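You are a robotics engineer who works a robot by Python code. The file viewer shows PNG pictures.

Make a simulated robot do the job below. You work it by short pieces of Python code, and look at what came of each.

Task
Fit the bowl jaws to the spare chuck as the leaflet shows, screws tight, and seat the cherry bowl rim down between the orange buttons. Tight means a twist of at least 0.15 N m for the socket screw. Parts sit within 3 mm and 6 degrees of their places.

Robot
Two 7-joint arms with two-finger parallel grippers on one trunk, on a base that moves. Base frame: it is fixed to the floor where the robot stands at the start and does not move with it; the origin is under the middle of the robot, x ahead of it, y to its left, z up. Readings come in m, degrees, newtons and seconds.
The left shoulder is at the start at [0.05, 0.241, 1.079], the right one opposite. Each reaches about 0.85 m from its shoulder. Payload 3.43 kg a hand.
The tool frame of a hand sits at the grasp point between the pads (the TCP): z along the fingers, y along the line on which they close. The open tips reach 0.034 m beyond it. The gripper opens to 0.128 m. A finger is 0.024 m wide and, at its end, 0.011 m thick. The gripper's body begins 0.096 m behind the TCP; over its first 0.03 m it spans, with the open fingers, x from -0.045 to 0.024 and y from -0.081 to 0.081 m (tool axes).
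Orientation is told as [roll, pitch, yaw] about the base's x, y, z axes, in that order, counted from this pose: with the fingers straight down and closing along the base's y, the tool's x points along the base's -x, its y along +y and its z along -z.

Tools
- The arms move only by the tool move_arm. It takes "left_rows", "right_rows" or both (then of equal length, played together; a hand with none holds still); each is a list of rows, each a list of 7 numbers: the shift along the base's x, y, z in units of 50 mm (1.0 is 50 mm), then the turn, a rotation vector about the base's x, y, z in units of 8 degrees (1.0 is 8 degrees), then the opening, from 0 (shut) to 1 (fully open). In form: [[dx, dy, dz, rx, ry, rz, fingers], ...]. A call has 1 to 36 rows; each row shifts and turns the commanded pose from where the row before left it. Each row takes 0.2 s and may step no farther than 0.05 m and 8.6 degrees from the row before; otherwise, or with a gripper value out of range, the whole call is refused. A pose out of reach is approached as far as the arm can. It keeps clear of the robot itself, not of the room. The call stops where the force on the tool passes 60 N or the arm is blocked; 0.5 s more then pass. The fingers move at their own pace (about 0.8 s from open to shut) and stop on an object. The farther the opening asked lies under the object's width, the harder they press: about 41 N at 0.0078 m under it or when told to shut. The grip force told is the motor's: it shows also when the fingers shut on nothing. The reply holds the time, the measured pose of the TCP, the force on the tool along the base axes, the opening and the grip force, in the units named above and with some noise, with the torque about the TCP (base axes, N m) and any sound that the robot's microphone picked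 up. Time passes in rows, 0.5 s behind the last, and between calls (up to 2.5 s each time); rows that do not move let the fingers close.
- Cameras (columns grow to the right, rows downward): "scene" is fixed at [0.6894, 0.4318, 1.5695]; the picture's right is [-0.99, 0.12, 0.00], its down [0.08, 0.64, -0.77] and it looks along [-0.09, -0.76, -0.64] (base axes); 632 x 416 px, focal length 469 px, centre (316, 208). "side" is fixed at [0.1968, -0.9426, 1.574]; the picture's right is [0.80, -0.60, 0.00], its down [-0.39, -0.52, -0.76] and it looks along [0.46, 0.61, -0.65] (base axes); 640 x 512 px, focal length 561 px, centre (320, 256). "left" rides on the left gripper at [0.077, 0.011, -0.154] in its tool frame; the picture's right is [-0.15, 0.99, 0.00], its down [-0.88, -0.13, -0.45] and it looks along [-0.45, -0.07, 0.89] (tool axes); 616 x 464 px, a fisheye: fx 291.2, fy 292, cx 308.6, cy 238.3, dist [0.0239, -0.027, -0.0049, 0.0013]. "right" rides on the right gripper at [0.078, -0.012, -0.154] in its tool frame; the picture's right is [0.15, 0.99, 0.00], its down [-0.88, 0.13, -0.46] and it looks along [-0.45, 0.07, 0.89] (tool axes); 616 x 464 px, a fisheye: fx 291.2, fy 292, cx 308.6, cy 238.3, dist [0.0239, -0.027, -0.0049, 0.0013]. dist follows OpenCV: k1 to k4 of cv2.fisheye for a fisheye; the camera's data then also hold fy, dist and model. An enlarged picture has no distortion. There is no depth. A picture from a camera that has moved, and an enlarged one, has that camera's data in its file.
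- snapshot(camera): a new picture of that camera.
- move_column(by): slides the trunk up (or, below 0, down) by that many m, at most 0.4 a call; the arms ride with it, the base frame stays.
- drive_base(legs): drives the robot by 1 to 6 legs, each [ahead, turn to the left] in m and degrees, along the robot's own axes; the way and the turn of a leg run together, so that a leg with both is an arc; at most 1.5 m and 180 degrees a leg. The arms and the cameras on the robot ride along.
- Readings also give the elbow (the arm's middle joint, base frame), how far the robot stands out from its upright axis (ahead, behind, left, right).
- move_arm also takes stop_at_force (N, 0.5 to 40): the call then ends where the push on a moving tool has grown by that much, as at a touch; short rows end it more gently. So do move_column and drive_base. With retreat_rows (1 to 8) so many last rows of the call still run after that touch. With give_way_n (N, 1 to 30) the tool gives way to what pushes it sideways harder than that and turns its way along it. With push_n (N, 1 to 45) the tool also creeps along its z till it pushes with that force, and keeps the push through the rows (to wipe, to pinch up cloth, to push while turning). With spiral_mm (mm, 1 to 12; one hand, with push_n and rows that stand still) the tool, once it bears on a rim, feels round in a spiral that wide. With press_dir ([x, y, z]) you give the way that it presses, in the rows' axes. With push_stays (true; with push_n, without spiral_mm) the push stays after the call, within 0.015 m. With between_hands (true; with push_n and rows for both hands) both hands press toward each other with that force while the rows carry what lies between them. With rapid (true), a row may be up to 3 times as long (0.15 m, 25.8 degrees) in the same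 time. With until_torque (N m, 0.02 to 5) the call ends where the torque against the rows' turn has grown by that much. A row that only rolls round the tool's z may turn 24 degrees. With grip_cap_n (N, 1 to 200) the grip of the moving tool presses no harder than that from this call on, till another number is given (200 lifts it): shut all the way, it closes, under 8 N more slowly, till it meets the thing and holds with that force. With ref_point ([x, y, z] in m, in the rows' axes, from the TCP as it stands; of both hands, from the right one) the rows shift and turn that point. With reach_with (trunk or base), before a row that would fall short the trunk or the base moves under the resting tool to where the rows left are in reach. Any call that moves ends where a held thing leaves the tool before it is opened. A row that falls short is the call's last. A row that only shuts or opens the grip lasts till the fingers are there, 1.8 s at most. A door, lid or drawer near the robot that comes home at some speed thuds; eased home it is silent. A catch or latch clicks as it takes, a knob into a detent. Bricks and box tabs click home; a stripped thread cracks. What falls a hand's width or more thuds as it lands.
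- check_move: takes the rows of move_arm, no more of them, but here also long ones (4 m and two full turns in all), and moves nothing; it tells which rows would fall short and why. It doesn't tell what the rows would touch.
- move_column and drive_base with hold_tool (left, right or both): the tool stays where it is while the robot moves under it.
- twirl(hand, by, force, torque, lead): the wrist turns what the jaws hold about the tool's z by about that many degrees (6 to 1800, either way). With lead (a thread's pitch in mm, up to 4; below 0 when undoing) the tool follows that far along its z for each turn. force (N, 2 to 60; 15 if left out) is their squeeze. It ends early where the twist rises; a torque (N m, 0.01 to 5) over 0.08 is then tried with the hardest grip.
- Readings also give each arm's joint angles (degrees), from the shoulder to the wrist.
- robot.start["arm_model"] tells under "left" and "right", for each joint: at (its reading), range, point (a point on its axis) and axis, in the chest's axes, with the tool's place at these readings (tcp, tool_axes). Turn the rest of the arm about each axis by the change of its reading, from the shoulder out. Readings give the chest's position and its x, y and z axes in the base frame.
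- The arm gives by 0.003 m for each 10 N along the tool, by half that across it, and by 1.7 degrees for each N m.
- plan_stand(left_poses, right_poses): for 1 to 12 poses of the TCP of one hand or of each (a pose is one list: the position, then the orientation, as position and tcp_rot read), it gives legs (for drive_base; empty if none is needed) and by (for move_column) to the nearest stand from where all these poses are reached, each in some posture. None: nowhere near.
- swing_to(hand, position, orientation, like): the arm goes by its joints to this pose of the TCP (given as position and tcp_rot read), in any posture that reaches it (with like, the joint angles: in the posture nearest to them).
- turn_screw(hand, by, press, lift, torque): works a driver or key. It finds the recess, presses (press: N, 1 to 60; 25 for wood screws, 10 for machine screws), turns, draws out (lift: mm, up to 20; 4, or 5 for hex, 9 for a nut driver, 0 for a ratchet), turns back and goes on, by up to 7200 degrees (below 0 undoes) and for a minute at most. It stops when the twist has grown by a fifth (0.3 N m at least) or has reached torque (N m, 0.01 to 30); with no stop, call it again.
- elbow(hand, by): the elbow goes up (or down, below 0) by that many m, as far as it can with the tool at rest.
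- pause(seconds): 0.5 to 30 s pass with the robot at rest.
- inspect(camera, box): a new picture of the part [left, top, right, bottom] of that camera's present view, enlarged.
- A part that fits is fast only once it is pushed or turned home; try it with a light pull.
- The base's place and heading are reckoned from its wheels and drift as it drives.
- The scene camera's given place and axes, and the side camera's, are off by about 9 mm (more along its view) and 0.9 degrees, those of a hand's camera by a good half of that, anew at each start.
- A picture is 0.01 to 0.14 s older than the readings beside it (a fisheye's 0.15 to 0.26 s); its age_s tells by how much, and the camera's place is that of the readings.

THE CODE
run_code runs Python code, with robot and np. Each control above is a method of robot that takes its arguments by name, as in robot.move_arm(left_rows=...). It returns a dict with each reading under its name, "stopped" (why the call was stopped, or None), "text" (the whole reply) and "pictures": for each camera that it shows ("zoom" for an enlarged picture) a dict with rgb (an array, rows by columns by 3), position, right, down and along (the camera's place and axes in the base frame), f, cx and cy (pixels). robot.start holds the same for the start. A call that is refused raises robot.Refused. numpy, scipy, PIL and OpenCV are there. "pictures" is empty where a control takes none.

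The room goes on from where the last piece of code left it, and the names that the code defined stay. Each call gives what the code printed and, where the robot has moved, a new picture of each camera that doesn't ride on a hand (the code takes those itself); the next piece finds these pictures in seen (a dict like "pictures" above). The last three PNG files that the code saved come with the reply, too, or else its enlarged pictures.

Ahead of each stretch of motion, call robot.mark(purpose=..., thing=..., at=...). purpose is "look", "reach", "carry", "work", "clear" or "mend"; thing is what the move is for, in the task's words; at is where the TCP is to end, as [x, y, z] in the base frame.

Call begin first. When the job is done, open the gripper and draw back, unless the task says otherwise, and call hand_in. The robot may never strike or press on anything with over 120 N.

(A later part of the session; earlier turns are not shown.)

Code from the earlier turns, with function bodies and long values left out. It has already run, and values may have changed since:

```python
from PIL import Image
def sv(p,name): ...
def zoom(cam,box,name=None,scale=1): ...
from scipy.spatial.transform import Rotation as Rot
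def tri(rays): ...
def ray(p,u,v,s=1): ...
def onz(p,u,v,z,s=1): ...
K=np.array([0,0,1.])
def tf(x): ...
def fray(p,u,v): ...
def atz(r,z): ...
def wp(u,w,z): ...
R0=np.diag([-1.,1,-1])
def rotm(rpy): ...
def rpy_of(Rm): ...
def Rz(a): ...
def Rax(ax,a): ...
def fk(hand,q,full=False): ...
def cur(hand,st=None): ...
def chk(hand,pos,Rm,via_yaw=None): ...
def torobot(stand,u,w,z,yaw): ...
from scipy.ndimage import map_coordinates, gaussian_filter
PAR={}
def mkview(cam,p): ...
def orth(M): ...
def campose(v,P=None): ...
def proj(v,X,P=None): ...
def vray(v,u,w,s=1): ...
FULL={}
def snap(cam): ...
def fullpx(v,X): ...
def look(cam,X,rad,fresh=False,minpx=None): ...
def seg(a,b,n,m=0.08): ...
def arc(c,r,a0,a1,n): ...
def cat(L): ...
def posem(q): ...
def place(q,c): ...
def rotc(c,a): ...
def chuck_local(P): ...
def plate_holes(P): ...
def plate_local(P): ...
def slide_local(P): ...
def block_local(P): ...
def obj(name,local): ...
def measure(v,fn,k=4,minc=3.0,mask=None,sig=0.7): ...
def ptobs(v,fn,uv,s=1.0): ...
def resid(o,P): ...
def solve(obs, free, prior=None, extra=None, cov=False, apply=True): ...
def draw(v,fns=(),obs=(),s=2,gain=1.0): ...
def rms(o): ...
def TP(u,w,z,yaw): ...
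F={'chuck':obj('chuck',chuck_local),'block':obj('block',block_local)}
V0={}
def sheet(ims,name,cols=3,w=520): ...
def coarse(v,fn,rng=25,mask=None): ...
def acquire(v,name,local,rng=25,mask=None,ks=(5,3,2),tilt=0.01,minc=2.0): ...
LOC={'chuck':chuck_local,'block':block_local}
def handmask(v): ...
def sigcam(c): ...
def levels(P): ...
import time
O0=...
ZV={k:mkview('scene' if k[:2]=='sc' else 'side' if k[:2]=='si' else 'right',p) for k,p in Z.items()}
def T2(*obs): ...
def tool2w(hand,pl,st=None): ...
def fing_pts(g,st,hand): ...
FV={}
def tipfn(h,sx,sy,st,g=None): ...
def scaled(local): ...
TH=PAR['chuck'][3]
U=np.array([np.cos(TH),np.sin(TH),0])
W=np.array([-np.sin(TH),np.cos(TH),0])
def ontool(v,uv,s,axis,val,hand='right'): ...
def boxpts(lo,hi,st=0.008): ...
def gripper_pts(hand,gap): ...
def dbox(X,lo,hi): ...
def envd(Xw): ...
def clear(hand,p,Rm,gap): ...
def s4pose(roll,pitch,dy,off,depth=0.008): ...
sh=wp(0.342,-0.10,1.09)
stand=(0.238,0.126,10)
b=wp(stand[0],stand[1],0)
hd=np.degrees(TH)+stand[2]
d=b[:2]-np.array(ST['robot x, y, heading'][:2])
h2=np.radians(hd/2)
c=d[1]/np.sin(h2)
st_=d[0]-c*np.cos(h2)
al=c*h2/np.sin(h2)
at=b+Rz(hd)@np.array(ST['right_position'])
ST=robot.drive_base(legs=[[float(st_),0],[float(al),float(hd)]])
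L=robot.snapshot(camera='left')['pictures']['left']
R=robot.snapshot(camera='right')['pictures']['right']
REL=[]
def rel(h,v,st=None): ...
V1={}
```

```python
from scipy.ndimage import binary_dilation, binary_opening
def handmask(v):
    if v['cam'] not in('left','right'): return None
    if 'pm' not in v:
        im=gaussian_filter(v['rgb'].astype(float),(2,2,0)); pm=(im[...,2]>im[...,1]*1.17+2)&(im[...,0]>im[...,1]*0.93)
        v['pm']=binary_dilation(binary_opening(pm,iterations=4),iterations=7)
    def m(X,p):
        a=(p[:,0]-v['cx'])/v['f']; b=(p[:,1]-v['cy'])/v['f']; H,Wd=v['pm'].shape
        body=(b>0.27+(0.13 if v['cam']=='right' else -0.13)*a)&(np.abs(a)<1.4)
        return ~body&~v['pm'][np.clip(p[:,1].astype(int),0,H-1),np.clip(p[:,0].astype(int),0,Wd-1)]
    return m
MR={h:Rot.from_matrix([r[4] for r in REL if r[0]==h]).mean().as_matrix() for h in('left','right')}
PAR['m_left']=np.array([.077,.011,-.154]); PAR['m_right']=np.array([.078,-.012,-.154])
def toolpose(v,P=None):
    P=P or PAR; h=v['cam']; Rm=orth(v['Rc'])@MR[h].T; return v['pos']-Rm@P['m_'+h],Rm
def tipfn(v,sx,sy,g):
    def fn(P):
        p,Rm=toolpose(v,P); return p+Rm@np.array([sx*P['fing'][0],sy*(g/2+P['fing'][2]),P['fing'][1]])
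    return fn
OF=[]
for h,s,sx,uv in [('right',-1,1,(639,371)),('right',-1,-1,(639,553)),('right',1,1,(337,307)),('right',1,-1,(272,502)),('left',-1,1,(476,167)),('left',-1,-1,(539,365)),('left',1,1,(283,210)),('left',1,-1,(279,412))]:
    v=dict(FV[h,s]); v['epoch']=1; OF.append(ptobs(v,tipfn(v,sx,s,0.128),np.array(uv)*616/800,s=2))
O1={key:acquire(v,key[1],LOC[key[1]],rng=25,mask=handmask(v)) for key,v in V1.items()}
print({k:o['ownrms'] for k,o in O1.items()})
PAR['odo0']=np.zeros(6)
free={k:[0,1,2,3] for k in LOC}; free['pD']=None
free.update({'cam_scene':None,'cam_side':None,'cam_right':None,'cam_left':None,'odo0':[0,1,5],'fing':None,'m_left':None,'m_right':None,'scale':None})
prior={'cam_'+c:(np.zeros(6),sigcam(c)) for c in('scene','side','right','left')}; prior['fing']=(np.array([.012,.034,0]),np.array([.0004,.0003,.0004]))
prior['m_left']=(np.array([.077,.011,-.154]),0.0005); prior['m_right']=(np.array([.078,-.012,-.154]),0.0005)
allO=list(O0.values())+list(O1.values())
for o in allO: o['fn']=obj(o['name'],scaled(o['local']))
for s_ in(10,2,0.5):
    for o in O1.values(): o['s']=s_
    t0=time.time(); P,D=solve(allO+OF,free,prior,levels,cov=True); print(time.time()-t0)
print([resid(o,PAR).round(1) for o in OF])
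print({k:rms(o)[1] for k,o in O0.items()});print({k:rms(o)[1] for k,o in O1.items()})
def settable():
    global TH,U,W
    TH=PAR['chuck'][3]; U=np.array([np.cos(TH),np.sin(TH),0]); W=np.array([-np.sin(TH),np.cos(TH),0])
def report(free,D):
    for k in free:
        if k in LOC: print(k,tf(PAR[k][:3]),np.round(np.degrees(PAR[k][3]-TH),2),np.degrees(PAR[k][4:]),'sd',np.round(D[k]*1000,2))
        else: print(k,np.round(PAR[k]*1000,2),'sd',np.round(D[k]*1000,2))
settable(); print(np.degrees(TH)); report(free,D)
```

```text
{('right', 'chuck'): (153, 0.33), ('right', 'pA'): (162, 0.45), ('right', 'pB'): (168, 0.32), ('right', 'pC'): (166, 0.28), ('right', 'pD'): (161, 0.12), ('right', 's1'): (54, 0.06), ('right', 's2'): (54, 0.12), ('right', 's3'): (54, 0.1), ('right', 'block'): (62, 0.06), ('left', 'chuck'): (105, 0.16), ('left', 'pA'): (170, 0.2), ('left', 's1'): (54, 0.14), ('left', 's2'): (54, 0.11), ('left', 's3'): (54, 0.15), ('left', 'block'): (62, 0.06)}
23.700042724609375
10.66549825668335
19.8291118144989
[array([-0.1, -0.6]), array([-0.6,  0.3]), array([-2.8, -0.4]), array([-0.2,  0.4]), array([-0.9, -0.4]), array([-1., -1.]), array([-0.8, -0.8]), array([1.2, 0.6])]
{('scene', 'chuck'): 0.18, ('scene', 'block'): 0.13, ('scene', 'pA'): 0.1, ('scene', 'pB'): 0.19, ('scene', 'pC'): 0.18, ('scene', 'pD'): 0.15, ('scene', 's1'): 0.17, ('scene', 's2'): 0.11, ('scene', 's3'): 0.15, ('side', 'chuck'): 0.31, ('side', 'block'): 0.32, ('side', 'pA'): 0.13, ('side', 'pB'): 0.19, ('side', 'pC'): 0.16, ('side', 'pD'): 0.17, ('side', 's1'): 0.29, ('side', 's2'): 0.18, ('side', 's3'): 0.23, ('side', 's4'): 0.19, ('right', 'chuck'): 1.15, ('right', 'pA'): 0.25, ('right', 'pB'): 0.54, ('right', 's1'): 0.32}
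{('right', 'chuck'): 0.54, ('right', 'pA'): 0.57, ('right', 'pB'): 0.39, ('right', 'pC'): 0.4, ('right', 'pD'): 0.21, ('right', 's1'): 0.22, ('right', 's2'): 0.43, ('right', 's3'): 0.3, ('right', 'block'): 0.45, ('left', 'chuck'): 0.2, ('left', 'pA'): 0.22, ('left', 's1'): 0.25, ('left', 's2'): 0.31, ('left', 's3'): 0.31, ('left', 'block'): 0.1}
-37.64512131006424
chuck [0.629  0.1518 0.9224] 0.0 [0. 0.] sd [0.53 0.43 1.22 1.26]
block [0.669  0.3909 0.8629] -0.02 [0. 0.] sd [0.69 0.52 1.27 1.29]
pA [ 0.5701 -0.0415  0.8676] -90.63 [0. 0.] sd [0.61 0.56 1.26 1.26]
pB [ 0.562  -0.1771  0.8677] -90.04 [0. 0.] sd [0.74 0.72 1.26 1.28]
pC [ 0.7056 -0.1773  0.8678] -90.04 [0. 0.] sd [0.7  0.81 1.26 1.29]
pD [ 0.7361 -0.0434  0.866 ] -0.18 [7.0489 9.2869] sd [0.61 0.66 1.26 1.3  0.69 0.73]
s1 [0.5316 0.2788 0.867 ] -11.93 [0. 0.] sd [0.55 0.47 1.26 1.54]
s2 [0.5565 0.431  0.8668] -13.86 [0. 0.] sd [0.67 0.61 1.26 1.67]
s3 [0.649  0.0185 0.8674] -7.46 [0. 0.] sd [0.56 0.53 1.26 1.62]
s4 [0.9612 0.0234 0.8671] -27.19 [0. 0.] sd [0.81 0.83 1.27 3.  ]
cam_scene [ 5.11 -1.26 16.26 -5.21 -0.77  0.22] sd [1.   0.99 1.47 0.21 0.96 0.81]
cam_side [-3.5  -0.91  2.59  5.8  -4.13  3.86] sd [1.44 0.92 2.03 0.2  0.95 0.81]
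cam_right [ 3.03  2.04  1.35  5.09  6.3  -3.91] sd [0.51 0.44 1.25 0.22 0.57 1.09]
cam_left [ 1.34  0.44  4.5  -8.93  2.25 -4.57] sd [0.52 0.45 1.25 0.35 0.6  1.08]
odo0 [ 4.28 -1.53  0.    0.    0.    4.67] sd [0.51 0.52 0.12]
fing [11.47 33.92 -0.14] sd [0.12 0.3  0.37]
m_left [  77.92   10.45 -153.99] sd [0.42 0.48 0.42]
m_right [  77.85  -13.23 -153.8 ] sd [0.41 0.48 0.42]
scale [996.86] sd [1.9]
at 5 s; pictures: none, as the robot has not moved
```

```python
class Spy(dict):
    def __init__(s,d): super().__init__(d); s.used=set()
    def __getitem__(s,k): s.used.add(k); return dict.__getitem__(s,k)
def rv2m(r):
    t=np.sqrt(r[0]**2+r[1]**2+r[2]**2); Kx=np.array([[0,-r[2],r[1]],[r[2],0,-r[0]],[-r[1],r[0],0]])
    return np.eye(3)+Kx if t<1e-9 else np.eye(3)+np.sin(t)/t*Kx+(1-np.cos(t))/t**2*Kx@Kx
def posem(q): return np.array(q[:3]),rv2m([q[4],q[5],0])@rv2m([0,0,q[3]])
for c in('scene','side','left','right'): PAR['f_'+c]=np.zeros(4)
def campose(v,P=None):
    P=PAR if P is None else P
    c=P['cam_'+v['cam']]
    if 'Ro' not in v: v['Ro']=orth(v['Rc'])
    pos=v['pos']+v['Ro']@c[:3]; Rm=v['Ro']@rv2m(c[3:])
    if v['extra'] is not None:
        e=P[v['extra']]; pos=pos+e[:3]; Rm=rv2m(e[3:])@Rm
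    return pos,Rm
def proj(v,X,P=None):
    P=PAR if P is None else P
    pos,Rm=campose(v,P); Y=(np.atleast_2d(X)-pos)@Rm; a=Y[:,:2]/Y[:,2:3]; k=P['f_'+v['cam']]
    if k.any():
        r=np.sqrt((a*a).sum(1))+1e-12; t=np.arctan(r)
        a=a*(np.tan(t*(1+k[0]+k[1]*t*t))/r)[:,None]
    return a*v['f']+[v['cx'],v['cy']]
def solve(obs,free,prior=None,extra=None,cov=False,apply=True,iters=12):
    obs=[o for o in obs if len(o['idx'])]
    fr=[(k,np.arange(len(PAR[k])) if i is None else np.array(i)) for k,i in free.items()]
    cols=[(k,j) for k,i in fr for j in i]; n=len(cols); P={k:v.copy() for k,v in PAR.items()}
    blocks=[(lambda P,o=o:resid(o,P)/o['s'],o) for o in obs]+[(lambda P,k=k,m=m,s=s:(P[k]-m)/s,None) for k,(m,s) in (prior or {}).items()]+([(extra,None)] if extra else [])
    dep=[]
    for f,o in blocks: sp=Spy(P); f(sp); dep.append([c for c,(k,j) in enumerate(cols) if k in sp.used])
    for it in range(iters):
        H=np.eye(n)*1e-3; g=np.zeros(n)
        for (f,o),dc in zip(blocks,dep):
            if not dc: continue
            r=f(P); J=np.empty((len(r),len(dc)))
            for a,c in enumerate(dc):
                k,j=cols[c]; old=P[k][j]; P[k][j]=old+1e-6; J[:,a]=(f(P)-r)/1e-6; P[k][j]=old
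            if o is not None:
                c2=4*max(1,16/4**it); w=o.get('w',1)**2/(1+r*r/c2)
            else: w=np.ones(len(r))
            H[np.ix_(dc,dc)]+=J.T@(J*w[:,None]); g[dc]+=J.T@(w*r)
        dx=-np.linalg.solve(H,g)
        for (k,j),d in zip(cols,dx): P[k][j]+=d
        if it>=2 and np.abs(dx).max()<2e-5: break
    if apply:
        for k,i in fr: PAR[k]=P[k]
    if cov:
        sd=np.sqrt(np.diag(np.linalg.inv(H))); j=0; D={}
        for k,i in fr: D[k]=sd[j:j+len(i)]; j+=len(i)
        return P,D
    return P
SH={}
def newshot(name,sig=(0.0007,0.002)):
    PAR[name]=np.zeros(6); SH[name]=np.array([sig[0]]*3+[sig[1]]*3); return name
newshot('r0'); SH['r0']=np.array([.01,.01,.001,.002,.002,.01]); newshot('r1'); newshot('l1')
for (c,k),v in V0.items():
    if c=='right': v['extra']='r0'
for (c,k),v in V1.items(): v['extra']=c[0]+'1'
PAR.pop('odo0'); free.pop('odo0')
for k in SH: free[k]=None; prior[k]=(np.zeros(6),SH[k])
for c in('scene','side'): prior['cam_'+c]=(np.zeros(6),np.array([.012,.012,.016,.013,.013,.013]))
t0=time.time(); P,D=solve(allO+OF,free,prior,levels,cov=True); print(time.time()-t0)
print({k:rms(o)[1] for k,o in O0.items()});print({k:rms(o)[1] for k,o in O1.items()})
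settable(); print(np.degrees(TH)); report(free,D)
fr2=dict(free); 
for c in('scene','side','left','right'): fr2['f_'+c]=[0,1]
P,D=solve(allO+OF,fr2,prior,levels,cov=True,apply=False)
for c in('scene','side','left','right'): print(c,P['f_'+c],D['f_'+c])
print({k:round(float(np.median(np.abs(resid(o,P)))*1.48),2) for k,o in O1.items()})
```

```text
1.6809275150299072
{('scene', 'chuck'): 0.2, ('scene', 'block'): 0.11, ('scene', 'pA'): 0.1, ('scene', 'pB'): 0.11, ('scene', 'pC'): 0.13, ('scene', 'pD'): 0.13, ('scene', 's1'): 0.1, ('scene', 's2'): 0.13, ('scene', 's3'): 0.18, ('side', 'chuck'): 0.26, ('side', 'block'): 0.24, ('side', 'pA'): 0.13, ('side', 'pB'): 0.17, ('side', 'pC'): 0.17, ('side', 'pD'): 0.17, ('side', 's1'): 0.27, ('side', 's2'): 0.14, ('side', 's3'): 0.19, ('side', 's4'): 0.19, ('right', 'chuck'): 0.44, ('right', 'pA'): 0.27, ('right', 'pB'): 0.33, ('right', 's1'): 0.24}
{('right', 'chuck'): 0.38, ('right', 'pA'): 0.56, ('right', 'pB'): 0.37, ('right', 'pC'): 0.26, ('right', 'pD'): 0.15, ('right', 's1'): 0.16, ('right', 's2'): 0.23, ('right', 's3'): 0.16, ('right', 'block'): 0.45, ('left', 'chuck'): 0.2, ('left', 'pA'): 0.2, ('left', 's1'): 0.17, ('left', 's2'): 0.38, ('left', 's3'): 0.2, ('left', 'block'): 0.1}
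-37.69174381035972
chuck [0.6283 0.1516 0.9226] 0.0 [0. 0.] sd [0.8  0.72 1.6  1.81]
block [0.6682 0.3912 0.8634] -0.02 [0. 0.] sd [1.17 0.86 1.74 1.83]
pA [ 0.5694 -0.0419  0.8675] -90.62 [0. 0.] sd [0.87 0.95 1.73 1.81]
pB [ 0.5613 -0.1778  0.8675] -90.03 [0. 0.] sd [1.09 1.24 1.73 1.82]
pC [ 0.705  -0.1778  0.8674] -90.02 [0. 0.] sd [1.01 1.44 1.73 1.83]
pD [ 0.7355 -0.0437  0.8658] -0.15 [7.1751 9.2997] sd [0.9  1.18 1.73 1.84 0.74 0.75]
s1 [0.5306 0.2789 0.8674] -11.92 [0. 0.] sd [0.83 0.78 1.73 2.01]
s2 [0.5555 0.4313 0.8675] -13.84 [0. 0.] sd [1.08 1.02 1.73 2.1 ]
s3 [0.6483 0.0181 0.8673] -7.44 [0. 0.] sd [0.81 0.92 1.73 2.07]
s4 [0.9607 0.0226 0.8674] -27.25 [0. 0.] sd [1.32 1.48 1.73 3.26]
cam_scene [ 4.1  -3.87 15.87 -6.86 -3.67 -2.85] sd [1.45 1.12 2.69 0.24 1.38 1.17]
cam_side [ 4.1   0.1   2.17  7.54 -7.82  1.72] sd [1.74 1.31 3.04 0.22 1.37 1.17]
cam_right [ 1.45  1.74  0.67  4.96  6.85 -3.23] sd [0.61 0.56 1.32 1.37 1.57 1.63]
cam_left [ 0.56  0.05  3.14 -7.68  2.71 -3.58] sd [0.66 0.6  1.31 1.85 2.01 1.61]
fing [11.53 34.    0.16] sd [0.12 0.3  0.38]
m_left [  77.12   10.95 -154.01] sd [0.47 0.49 0.46]
m_right [  77.83  -11.9  -153.98] sd [0.47 0.49 0.46]
scale [998.21] sd [3.43]
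r0 [ 3.41 -0.49  0.39 -1.51  0.53  3.7 ] sd [0.95 0.81 0.52 1.36 1.38 1.67]
r1 [-0.29  0.04 -0.11  1.87 -0.16  0.07] sd [0.63 0.68 0.52 1.38 1.35 1.67]
l1 [ 0.28 -0.01 -0.06 -0.38 -1.06  0.26] sd [0.63 0.69 0.59 1.83 1.83 1.67]
scene [ 0.0026 -0.0015  0.      0.    ] [0.0009 0.0025]
side [-0.0005 -0.002   0.      0.    ] [0.001  0.0015]
left [0.0004 0.0002 0.     0.    ] [0.001  0.0006]
right [0.0003 0.0005 0.     0.    ] [0.0007 0.0004]
{('right', 'chuck'): 0.37, ('right', 'pA'): 0.6, ('right', 'pB'): 0.35, ('right', 'pC'): 0.28, ('right', 'pD'): 0.15, ('right', 's1'): 0.12, ('right', 's2'): 0.27, ('right', 's3'): 0.17, ('right', 'block'): 0.47, ('left', 'chuck'): 0.19, ('left', 'pA'): 0.21, ('left', 's1'): 0.16, ('left', 's2'): 0.38, ('left', 's3'): 0.18, ('left', 'block'): 0.11}
at 5 s; pictures: none, as the robot has not moved
```

```python
PAR['scale']=np.array([1.0]); free.pop('scale')
for o in allO: o['fn']=obj(o['name'],o['local'])
P,D=solve(allO+OF,free,prior,levels,cov=True); settable()
OPEN={'left':1.0,'right':1.0}
HP={}   # present pose of each hand in the map
def truetool(v,P=None):
    P=PAR if P is None else P; h=v['cam']; pos,Rm=campose(v,P); c=P['cam_'+h]
    Rt=Rm@rv2m(c[3:]).T@MR[h].T
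    return pos-Rt@(P['m_'+h]+MR[h]@c[:3]),Rt
HP['right']=truetool(V1['right','s3']); HP['left']=truetool(V1['left','s1'])
def refresh(h): HP[h]=truetool(snap(h)); return HP[h]
def dense(start,wps,blend=0.03):
    # start:(p,R,open); wps: list of (p,R,open). Corners are rounded.
    Pn=[start]+list(wps); Ps=np.array([w[0] for w in Pn]); n=len(Pn)-1
    rv=[Rot.from_matrix(Pn[i+1][1]@Pn[i][1].T).as_rotvec() for i in range(n)]
    def at(s):
        i=min(int(s),n-1); f=s-i
        return Ps[i]+(Ps[i+1]-Ps[i])*f, rv2m(rv[i]*f)@Pn[i][1], Pn[i][2]+(Pn[i+1][2]-Pn[i][2])*f
    ln=[max(np.linalg.norm(Ps[i+1]-Ps[i]),1e-6) for i in range(n)]; out=[]
    bl=blend if isinstance(blend,(list,tuple)) else [blend]*(n-1)
    lo=[0]+[min(0.5,bl[i-1]/ln[i]) for i in range(1,n)]; hi=[min(0.5,bl[i]/ln[i]) for i in range(n-1)]+[0]
    for i in range(n):
        for s in np.linspace(i+lo[i],i+1-hi[i],40): out.append(at(s))
        if i<n-1:
            a=at(i+1-hi[i]); b=Pn[i+1]; c=at(i+1+lo[i+1])
            for t in np.linspace(0,1,30)[1:-1]:
                ra=-rv[i]*hi[i]; rc=rv[i+1]*lo[i+1]
                out.append(((1-t)**2*a[0]+2*t*(1-t)*b[0]+t*t*c[0],rv2m((1-t)**2*ra+t*t*rc)@b[1],(1-t)**2*a[2]+2*t*(1-t)*b[2]+t*t*c[2]))
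    return out
def plan(h,wps,v=0.04,w=7.8,blend=0.03,n=None,ease=2.0):
    Dn=dense((HP[h][0],HP[h][1],OPEN[h]),wps,blend)
    ds=[max(np.linalg.norm(b[0]-a[0])/v,np.degrees(Rot.from_matrix(b[1]@a[1].T).magnitude())/w,1e-9) for a,b in zip(Dn,Dn[1:])]
    S=np.r_[0,np.cumsum(ds)]; N=n or max(2,int(np.ceil(S[-1]+ease)))
    sp=np.minimum(1,np.minimum(np.arange(N)+0.7,N-np.arange(N)-0.4)/ease) if ease else np.ones(N)
    ss=np.cumsum(sp)/sp.sum()*S[-1]; poses=[]
    for s in ss:
        i=min(max(np.searchsorted(S,s)-1,0),len(Dn)-2); f=min(1,(s-S[i])/(S[i+1]-S[i])); a,b=Dn[i],Dn[i+1]
        poses.append((a[0]+(b[0]-a[0])*f,rv2m(Rot.from_matrix(b[1]@a[1].T).as_rotvec()*f)@a[1],a[2]+(b[2]-a[2])*f))
    return poses
def torows(h,poses):
    p,Rm=HP[h]; rows=[]
    for q,Q,o in poses:
        rows.append([float(x) for x in list((q-p)/0.05)+list(Rot.from_matrix(Q@Rm.T).as_rotvec(degrees=True)/8)+[np.clip(o,0,1)]]); p,Rm=q,Q
    return rows
LOG=[]
def brief(h,r=None):
    r=r or ST
    print(h,'tf',tf(np.array(r[h+'_position'])),'rot',r[h+'_tcp_rot'],'F',r.get(h+'_mean force',r[h+'_ft_force']),'T',r[h+'_torque'],'gap',r[h+'_finger_gap'],r[h+'_grasp_force'],'q',r[h+'_joint angles'],'chest z',r['chest position'][2])
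KNOWN=None
def extras(r):
    for l in r['text'].split('\n'):
        k=l.split(':')[0]
        if not(k.startswith(('left_','right_','chest','robot x','stands','trunk travel')) or k=='t'): print('  >',l)
def run(P_,check=True,**kw):
    global ST
    N=max(len(p) for p in P_.values()); args={}
    for h,p in P_.items(): args[h+'_rows']=torows(h,list(p)+[p[-1]]*(N-len(p)))
    if check:
        c=robot.check_move(**args)
        if 'every row is in reach' not in c['text']: print('CHECK',c['text']); raise RuntimeError('not in reach')
    ST=robot.move_arm(**args,**kw); LOG.append(ST); extras(ST)
    for h,p in P_.items():
        OPEN[h]=p[-1][2]; refresh(h); brief(h)
        if not ST['stopped']: print('  miss mm',np.round(tf(HP[h][0]-p[-1][0])*1000,2),'deg',np.round(Rot.from_matrix(HP[h][1]@p[-1][1].T).as_rotvec(degrees=True),2))
    return ST
def go(h,wps,v=0.04,w=7.8,blend=0.03,ease=2.0,hold=0,**kw):
    p=plan(h,wps,v,w,blend,ease=ease); return run({h:p+[p[-1]]*hold},**kw)
def mark(purpose,thing,at): robot.mark(purpose=purpose,thing=thing,at=[round(float(x),4) for x in at])
def YR(yaw): return Rz(np.degrees(TH)+yaw)@R0
def slidegrasp(k,depth=0.0075):
    q=PAR[k]; return q[:3]+K*(0.034-depth),Rz(np.degrees(q[3]))@R0
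g,Rg=slidegrasp('s3'); mark('reach','jaw slide',g)
go('right',[(g+K*0.028,Rg,0.27)])
```

```text
> right joints allow a turn about the tool's z of: [270.0, -80.0]
right tf [0.6475 0.0168 0.921 ] rot [-0.2, 0.0, -45.4] F [-0.5, 0.6, 0.0] T [0.03, -0.02, 0.01] gap 0.0342 0.1 q [108.1, 47.0, -96.1, 117.4, -75.8, 91.0, -92.0] chest z 1.0808
  miss mm [ 1.03 -0.95  0.15] deg [-0.19  0.18 -0.07]
at 6 s; pictures: scene, side
```

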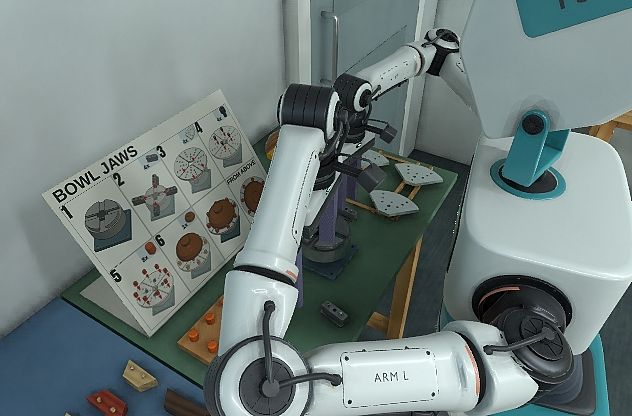

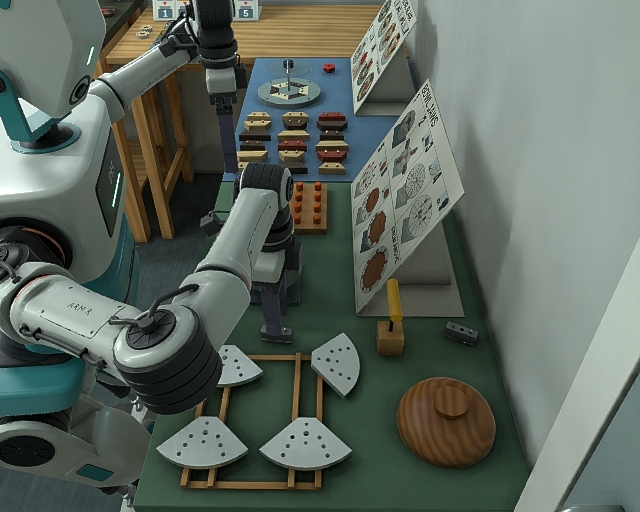

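```python
RAD={'chuck':0.06,'block':0.11}
for k in 'ABCD': RAD['p'+k]=0.072
for k in '1234': RAD['s'+k]=0.035
SHOTS=[]; CALO=list(allO)
def locate(h,names,rng=20,keep=True,verbose=True,sig=(0.0008,0.003)):
    nm=newshot('shot%d'%len(SHOTS),sig); obs=[]; vs={}
    for k in names:
        v=look(h,PAR[k][:3],RAD[k]); v['extra']=nm; vs[k]=v
        o=acquire(v,k,LOC[k],rng=rng,mask=handmask(v)); o['s']=0.7; obs.append(o)
    P,D=solve(obs,{nm:None},{nm:(np.zeros(6),SH[nm])},cov=True)
    SHOTS.append(dict(h=h,name=nm,obs=obs,vs=vs,st=ST)); FULL[h]['extra']=nm
    HP[h]=truetool(v); rel(h,v)
    if keep: CALO.extend(obs)
    if verbose: print(nm,'corr',np.round(PAR[nm]*1000,2),'sd',np.round(D[nm]*1000,2),{o['name']:(o['ownrms'],rms(o)[1]) for o in obs},'\n  tool',tf(HP[h][0]),rpy_of(Rz(-np.degrees(TH))@HP[h][1]),'reading-tool',np.round(tf(cur(h)[0]-HP[h][0])*1000,2))
    return vs
vs=locate('right',['s3','chuck','pA','pD'])
def tipsfn(h,g=None):
    def fn(P):
        gg=g or ST[h+'_finger_gap']; w_=P['fing'][0]; L_=[]
        for s in(1,-1): L_+=[seg([-w_,s*gg/2,.034],[w_,s*gg/2,.034],8,0),seg([w_,s*gg/2,.034],[w_,s*gg/2,0.01],8,0),seg([w_,s*gg/2,.034],[w_,s*(gg/2+.011),.034],4,0)]
        c=cat(L_); p,Rm=HP[h]; return c[0]@Rm.T+p,c[1]@Rm.T
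    return fn
draw(vs['s3'],[F['s3'],tipsfn('right')],gain=2).save('a.png'); draw(vs['chuck'],[F['chuck']],gain=2).save('b.png')
```

```text
shot0 corr [1.17 0.57 4.55 1.96 0.9  6.5 ] sd [0.08 0.09 0.03 0.36 0.36 0.17] {'s3': ((54, 0.11), 0.46), 'chuck': ((160, 0.27), 0.28), 'pA': ((165, 0.43), 0.47), 'pD': ((33, 0.03), 0.28)} 
  tool [0.6498 0.0188 0.9258] [-0.2199  0.1038 -7.1334] reading-tool [-2.28 -1.95 -4.8 ]
at 6 s; pictures: a.png, b.png
```

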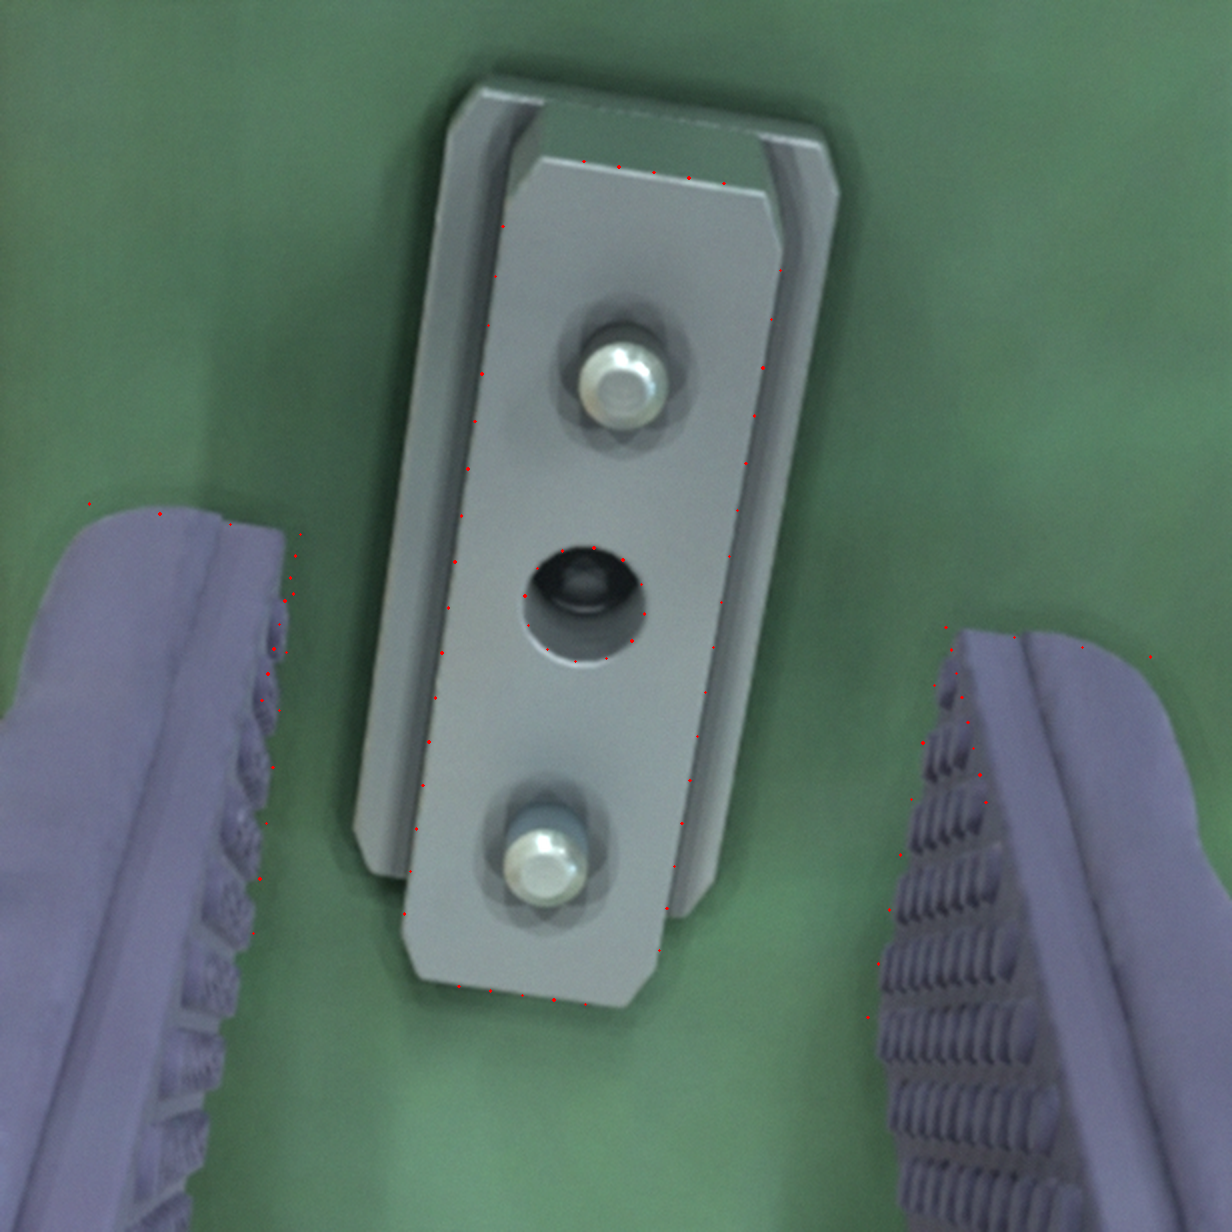

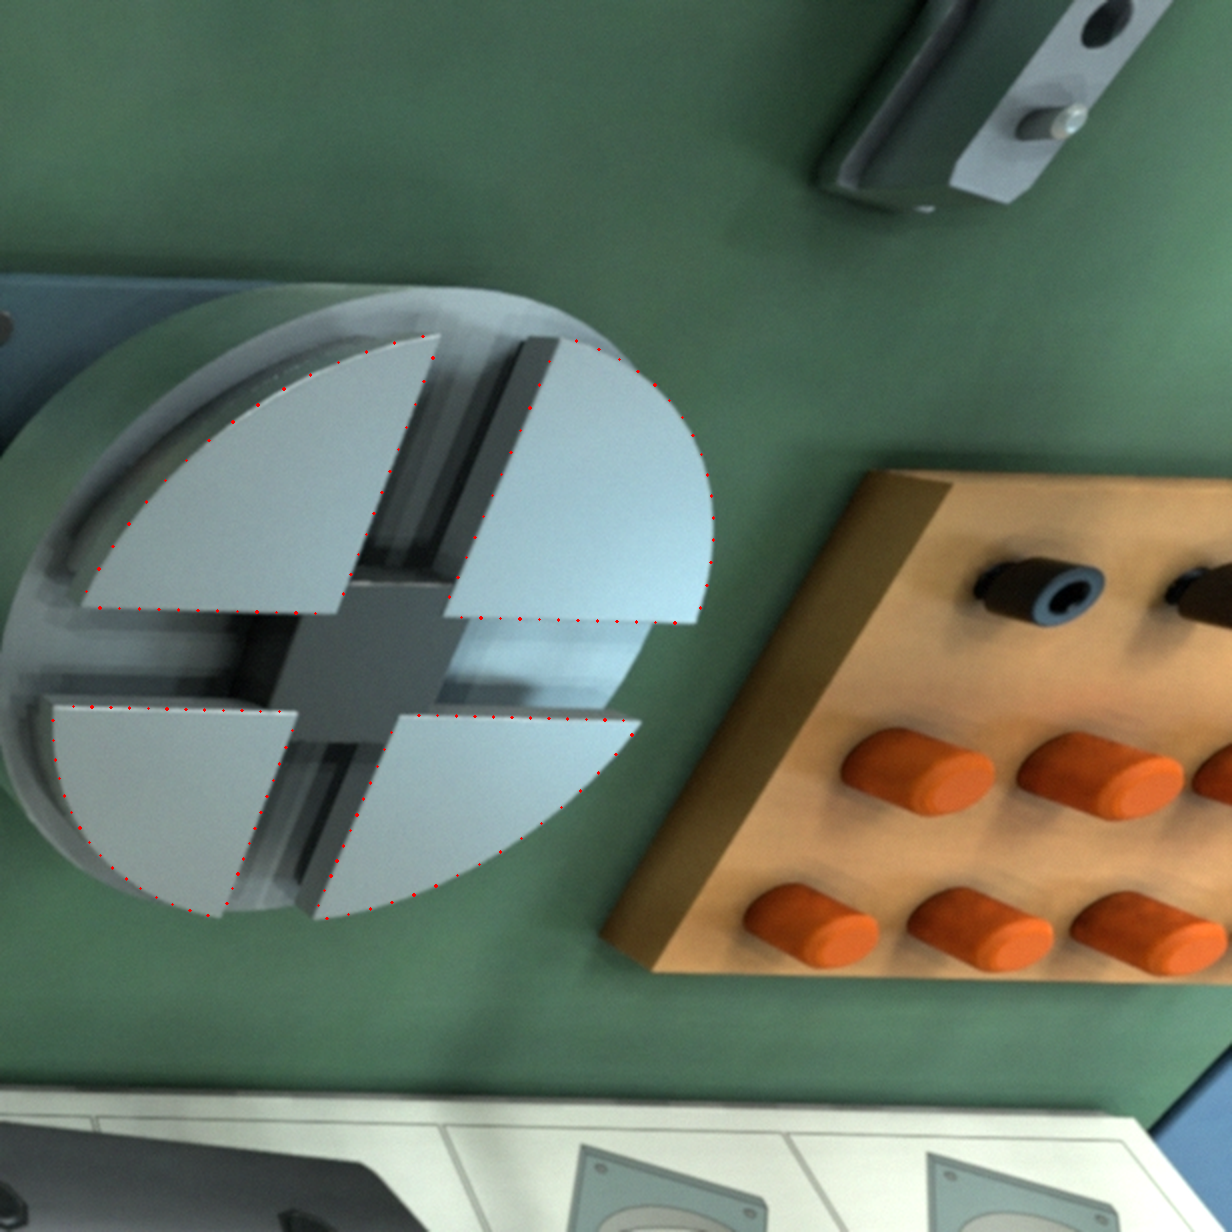

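```python
def fingbox(h):
    def fn(P):
        gg=ST[h+'_finger_gap']; w_=P['fing'][0]; L_=[]
        for s in(1,-1):
            for y in (gg/2+.0008,gg/2+.007): L_+=[seg([-w_,s*y,.034],[w_,s*y,.034],8,0)]
            L_+=[seg([w_,s*gg/2,.034],[w_,s*gg/2,0.0],8,0),seg([-w_,s*gg/2,.034],[-w_,s*gg/2,0.0],8,0)]
        c=cat(L_); p,Rm=HP[h]; return c[0]@Rm.T+p,c[1]@Rm.T
    return fn
v=look('side',PAR['s3'][:3]+K*0.02,0.05,fresh=True); draw(v,[F['s3'],fingbox('right')],gain=2).save('a.png')
def ch(L_): return lambda P: place(P['chuck'],cat(L_))
def sl(k,L_): return lambda P: place(P[k],cat(L_))
v=V0['side','chuck']; v=ZV['si_ch']
fn=ch([arc([0,0,-.010],.055,0,360,90),arc([0,0,-.005],.050,-80,-10,20),seg([.0084,-.0493,-.005],[.0124,-.0484,-.005],3,0),seg([.0124,-.0484,-.005],[.0124,-.0484,-.010],3,0),seg([-.0124,-.0484,-.005],[-.0124,-.0484,-.010],3,0),seg([-.008,-.014,-.0005],[.008,-.014,-.0005],5,0),seg([-.008,-.014,-.01],[.008,-.014,-.01],5,0)])
draw(v,[fn],s=3,gain=1.8).crop((420,560,1520,1120)).save('b.png')
v=V0['side','s4']
fn=sl('s4',[seg([-.023,-.012,z],[.023,-.012,z],10,0) for z in(-.020,-.0155)]+[seg([-.023,-.008,-.0155],[.023,-.008,-.0155],10,0)]+[arc([x,0,z],r,0,360,10) for x in(-.015,.015) for z,r in((0,.0024),(.006,.0012))])
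draw(v,[fn],s=4,gain=2.5).crop((800,750,1760,1450)).save('c.png')
```

```text
at 6 s; pictures: a.png, b.png, c.png
```

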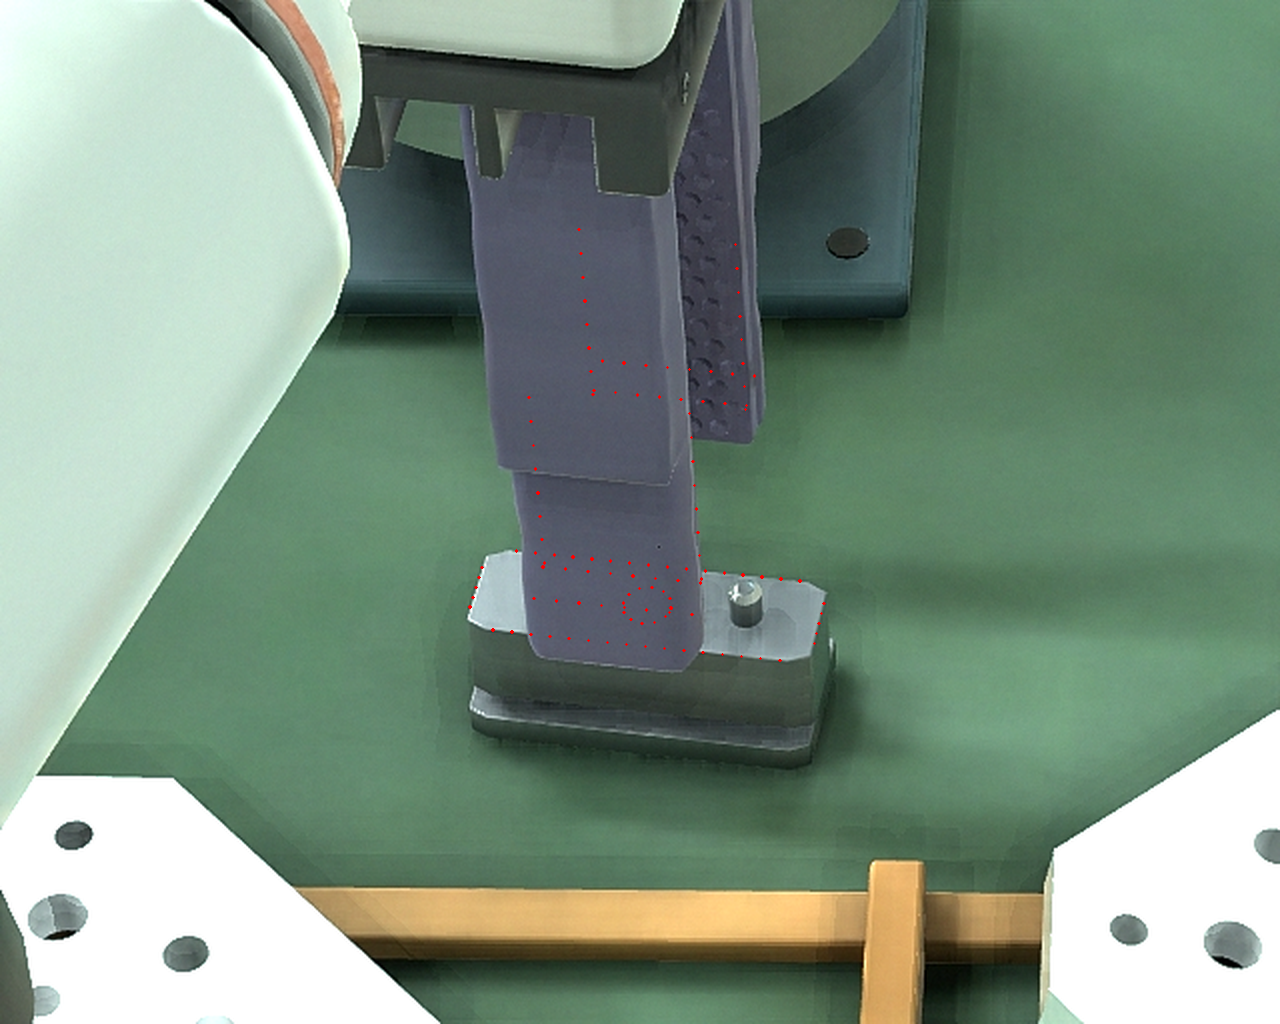

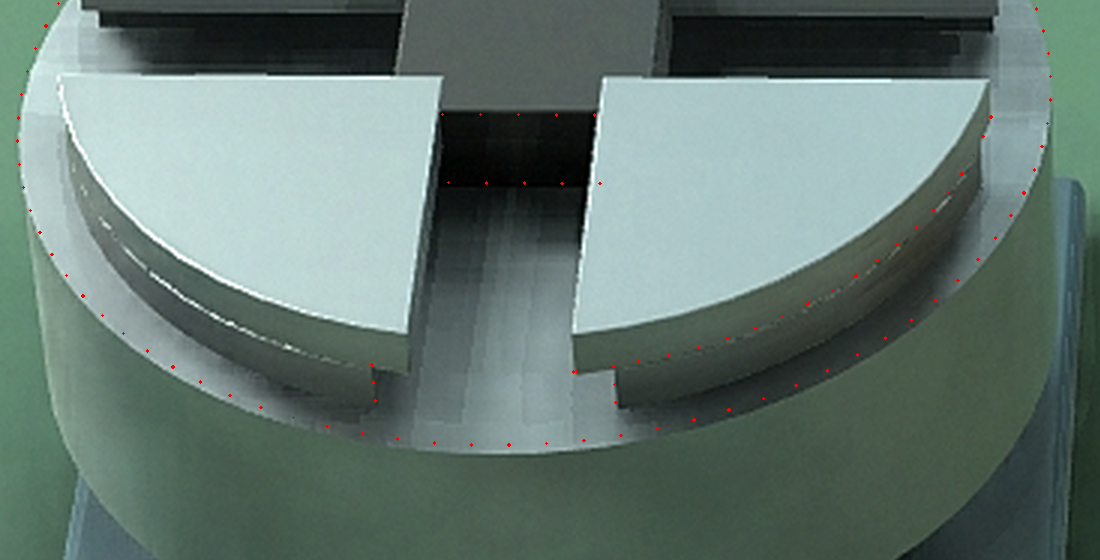

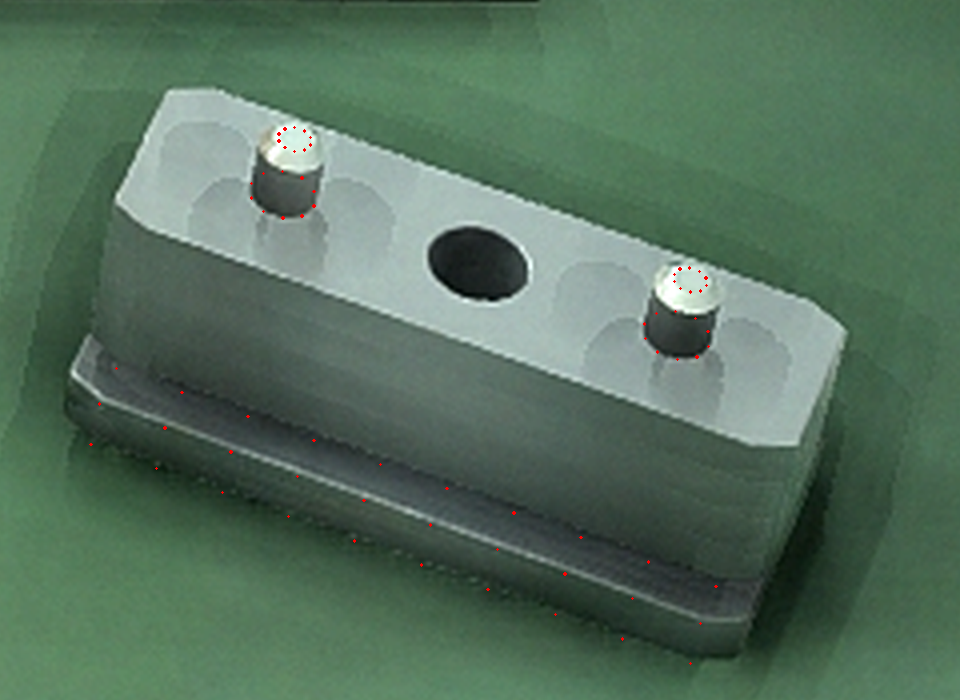

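```python
for o in SHOTS[-1]['obs']: CALO.remove(o) if False else None
CALO=[o for o in CALO if o['v']['extra']!='shot0']
ST=robot.pause(seconds=0.5); brief('right')
vs=locate('right',['s3','chuck','pA','pD'])
v=look('side',PAR['s3'][:3]+K*0.02,0.05,fresh=True); draw(v,[F['s3'],fingbox('right')],gain=2).save('a.png')
vs=locate('left',['s1','s2','chuck','block','pA','s3'])
```

```text
right tf [0.6474 0.017  0.9213] rot [-0.2, 0.0, -45.3] F [-0.36, 0.1, 0.15] T [0.02, -0.03, 0.02] gap 0.0342 0.0 q [108.1, 47.0, -96.0, 117.5, -75.8, 91.0, -92.1] chest z 1.0808
shot1 corr [ 0.4   0.94 -0.8   1.07  1.2  -0.09] sd [0.08 0.08 0.03 0.35 0.35 0.17] {'s3': ((54, 0.12), 0.67), 'chuck': ((160, 0.27), 0.34), 'pA': ((165, 0.44), 0.48), 'pD': ((30, 0.04), 0.32)} 
  tool [0.6489 0.0181 0.9207] [-0.2303  0.1038 -7.445 ] reading-tool [-1.48 -1.1   0.56]
shot2 corr [ 1.83 -0.31  0.13 -0.52 -0.54  0.78] sd [0.1  0.09 0.07 0.28 0.29 0.09] {'s1': ((54, 0.13), 0.31), 's2': ((54, 0.1), 0.51), 'chuck': ((106, 0.26), 0.26), 'block': ((62, 0.09), 0.15), 'pA': ((170, 0.19), 0.21), 's3': ((32, 0.13), 0.35)} 
  tool [0.542  0.337  1.0603] [-0.1237  0.0737 10.5767] reading-tool [-0.97 -0.84  0.46]
at 7 s; pictures: scene, side, a.png
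```

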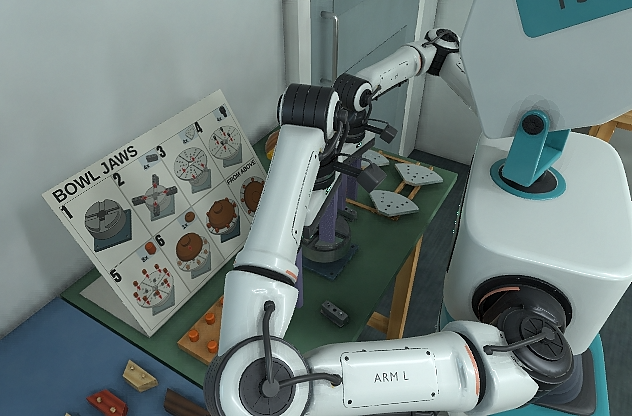

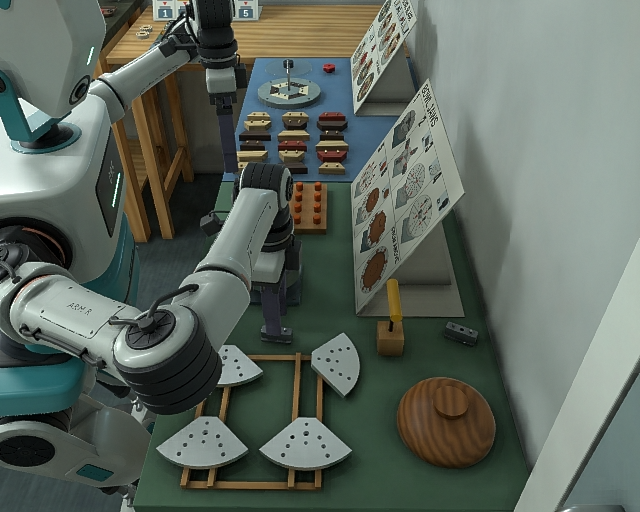

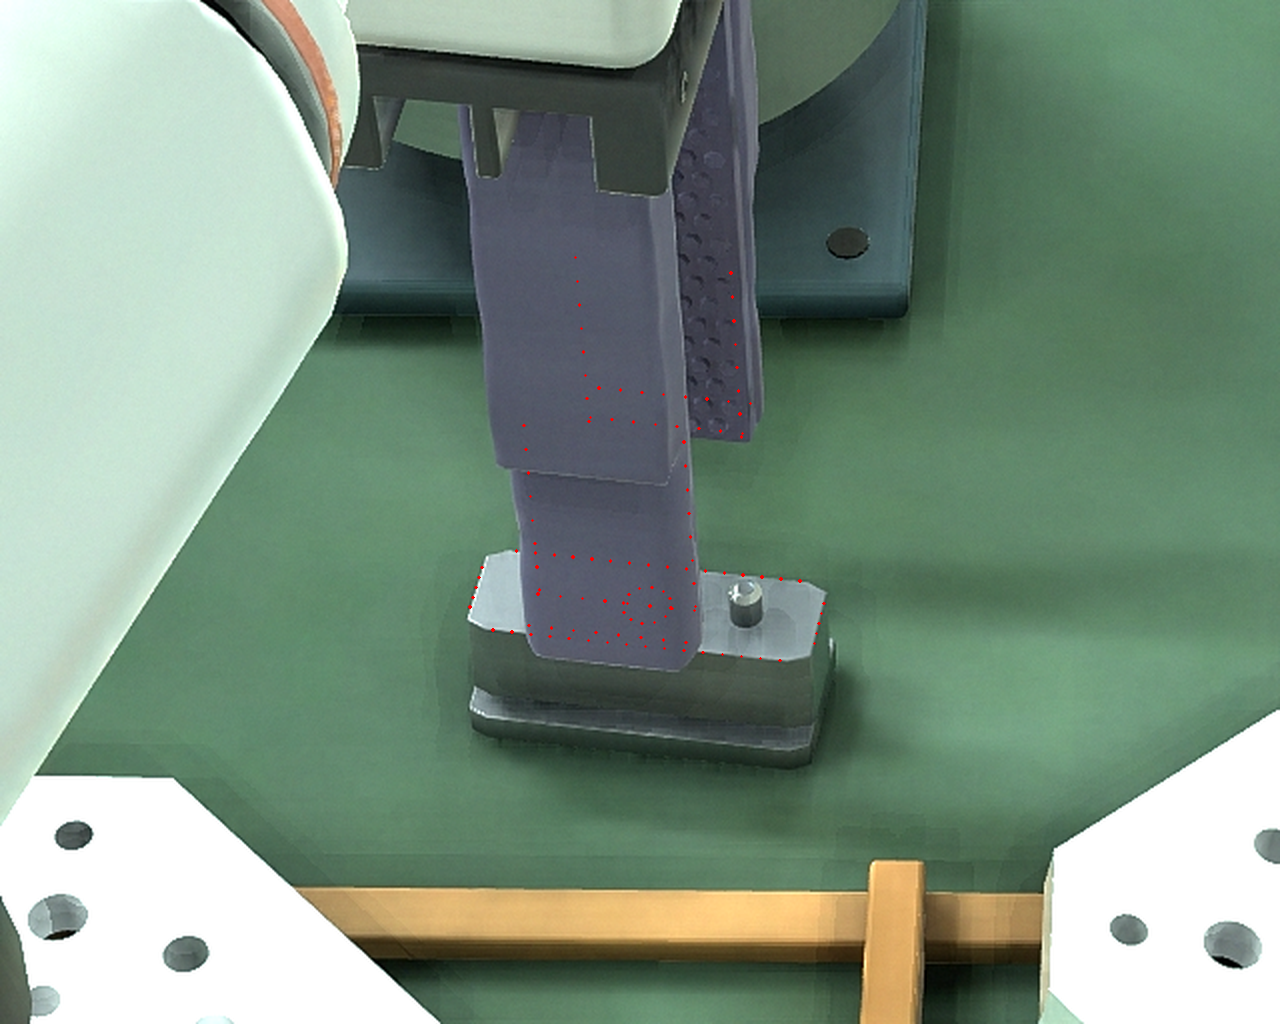

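```python
SH['r1']=SH['l1']=np.array([.003]*3+[.004]*3)
STATIC=[k for k in LOC]
def recal(extra_obs=(),verbose=True):
    fr={k:[0,1,2,3] for k in LOC if any(o.get('name')==k for o in CALO)}
    if 'pD' in fr: fr['pD']=None
    fr.update({'cam_scene':None,'cam_side':None,'cam_right':None,'cam_left':None,'fing':None,'m_left':None,'m_right':None})
    pr={k:v for k,v in prior.items() if k not in SH}
    for k in {o['v']['extra'] for o in CALO}-{None}: fr[k]=None; pr[k]=(np.zeros(6),SH[k])
    P,D=solve(CALO+OF+list(extra_obs),fr,pr,levels,cov=True); settable()
    if verbose: print(np.degrees(TH)); report(fr,D)
    for h in('left','right'): HP[h]=truetool(FULL[h])
recal()
g,Rg=slidegrasp('s3'); print(tf(g),tf(HP['right'][0]))
p=plan('right',[(g,Rg,0.27)],v=0.012,ease=1.5); p+=[p[-1],(g,Rg,0.0),(g,Rg,0.0),(g,Rg,0.0)]
run({'right':p})
v=look('right',PAR['s3'][:3],0.035); draw(v,[F['s3'],tipsfn('right')],gain=2).save('a.png')
```

```text
-37.669883268923954
chuck [0.628  0.1507 0.9222] 0.0 [0. 0.] sd [0.8  0.76 1.29 1.97]
block [0.668  0.3907 0.8629] -0.01 [0. 0.] sd [0.83 0.86 1.29 1.99]
pA [ 0.569  -0.0432  0.867 ] -90.61 [0. 0.] sd [0.85 0.8  1.29 1.98]
pB [ 0.561  -0.1793  0.867 ] -90.03 [0. 0.] sd [0.94 0.88 1.29 1.99]
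pC [ 0.7049 -0.1794  0.8669] -90.01 [0. 0.] sd [1.05 0.79 1.29 1.99]
pD [ 0.7355 -0.045   0.8653] -0.14 [7.168  9.3074] sd [0.94 0.76 1.29 2.   0.74 0.74]
s1 [0.5302 0.2781 0.8669] -11.92 [0. 0.] sd [0.82 0.76 1.29 2.12]
s2 [0.555  0.4309 0.867 ] -13.83 [0. 0.] sd [0.9  0.81 1.29 2.18]
s3 [0.6481 0.0169 0.8668] -7.43 [0. 0.] sd [0.85 0.76 1.29 2.09]
s4 [0.961  0.0215 0.8669] -27.24 [0. 0.] sd [1.05 0.87 1.3  3.36]
cam_scene [ 5.1  -3.94 14.75 -6.89 -4.09 -3.14] sd [1.51 1.01 1.13 0.23 1.5  1.28]
cam_side [ 4.34  0.91  0.1   7.59 -8.2   1.39] sd [1.77 1.12 1.03 0.21 1.5  1.28]
cam_right [ 1.53  1.57  0.73  4.88  6.43 -3.59] sd [0.56 0.57 1.32 1.48 1.64 1.7 ]
cam_left [ 0.56  0.41  3.15 -6.59  2.65 -3.95] sd [0.63 0.62 1.31 2.13 2.2  1.68]
fing [11.53 34.    0.15] sd [0.12 0.3  0.37]
m_left [  77.23   10.99 -153.94] sd [0.47 0.46 0.46]
m_right [  77.72  -11.87 -154.06] sd [0.47 0.46 0.46]
r0 [ 2.34 -0.91  0.67 -1.04  0.69  4.05] sd [0.77 0.91 0.55 1.43 1.48 1.92]
r1 [-1.13 -0.71  0.17  2.42 -0.36  0.45] sd [0.7  0.68 0.55 1.46 1.46 1.92]
shot1 [-0.52  0.34 -0.54  1.82  0.56  0.36] sd [0.67 0.65 0.55 1.5  1.47 1.92]
shot2 [ 0.66 -0.25  0.12 -1.15 -1.49  0.89] sd [0.67 0.65 0.64 2.03 2.12 1.91]
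l1 [-0.87  0.26 -0.11 -0.83 -2.19  0.47] sd [0.68 0.66 0.64 2.04 2.13 1.91]
[0.6481 0.0169 0.8933] [0.6485 0.0171 0.9209]
  > right joints allow a turn about the tool's z of: [280.0, -80.0]
right tf [0.6469 0.0161 0.894 ] rot [0.2, -0.3, -45.2] F [0.17, -0.02, -0.08] T [-0.01, -0.06, 0.03] gap 0.0157 40.9 q [105.0, 47.5, -97.6, 119.2, -79.8, 88.1, -91.1] chest z 1.0808
  miss mm [ 0.42 -0.05  1.02] deg [-0.17 -0.22 -0.03]
at 9 s; pictures: scene, side, a.png
```

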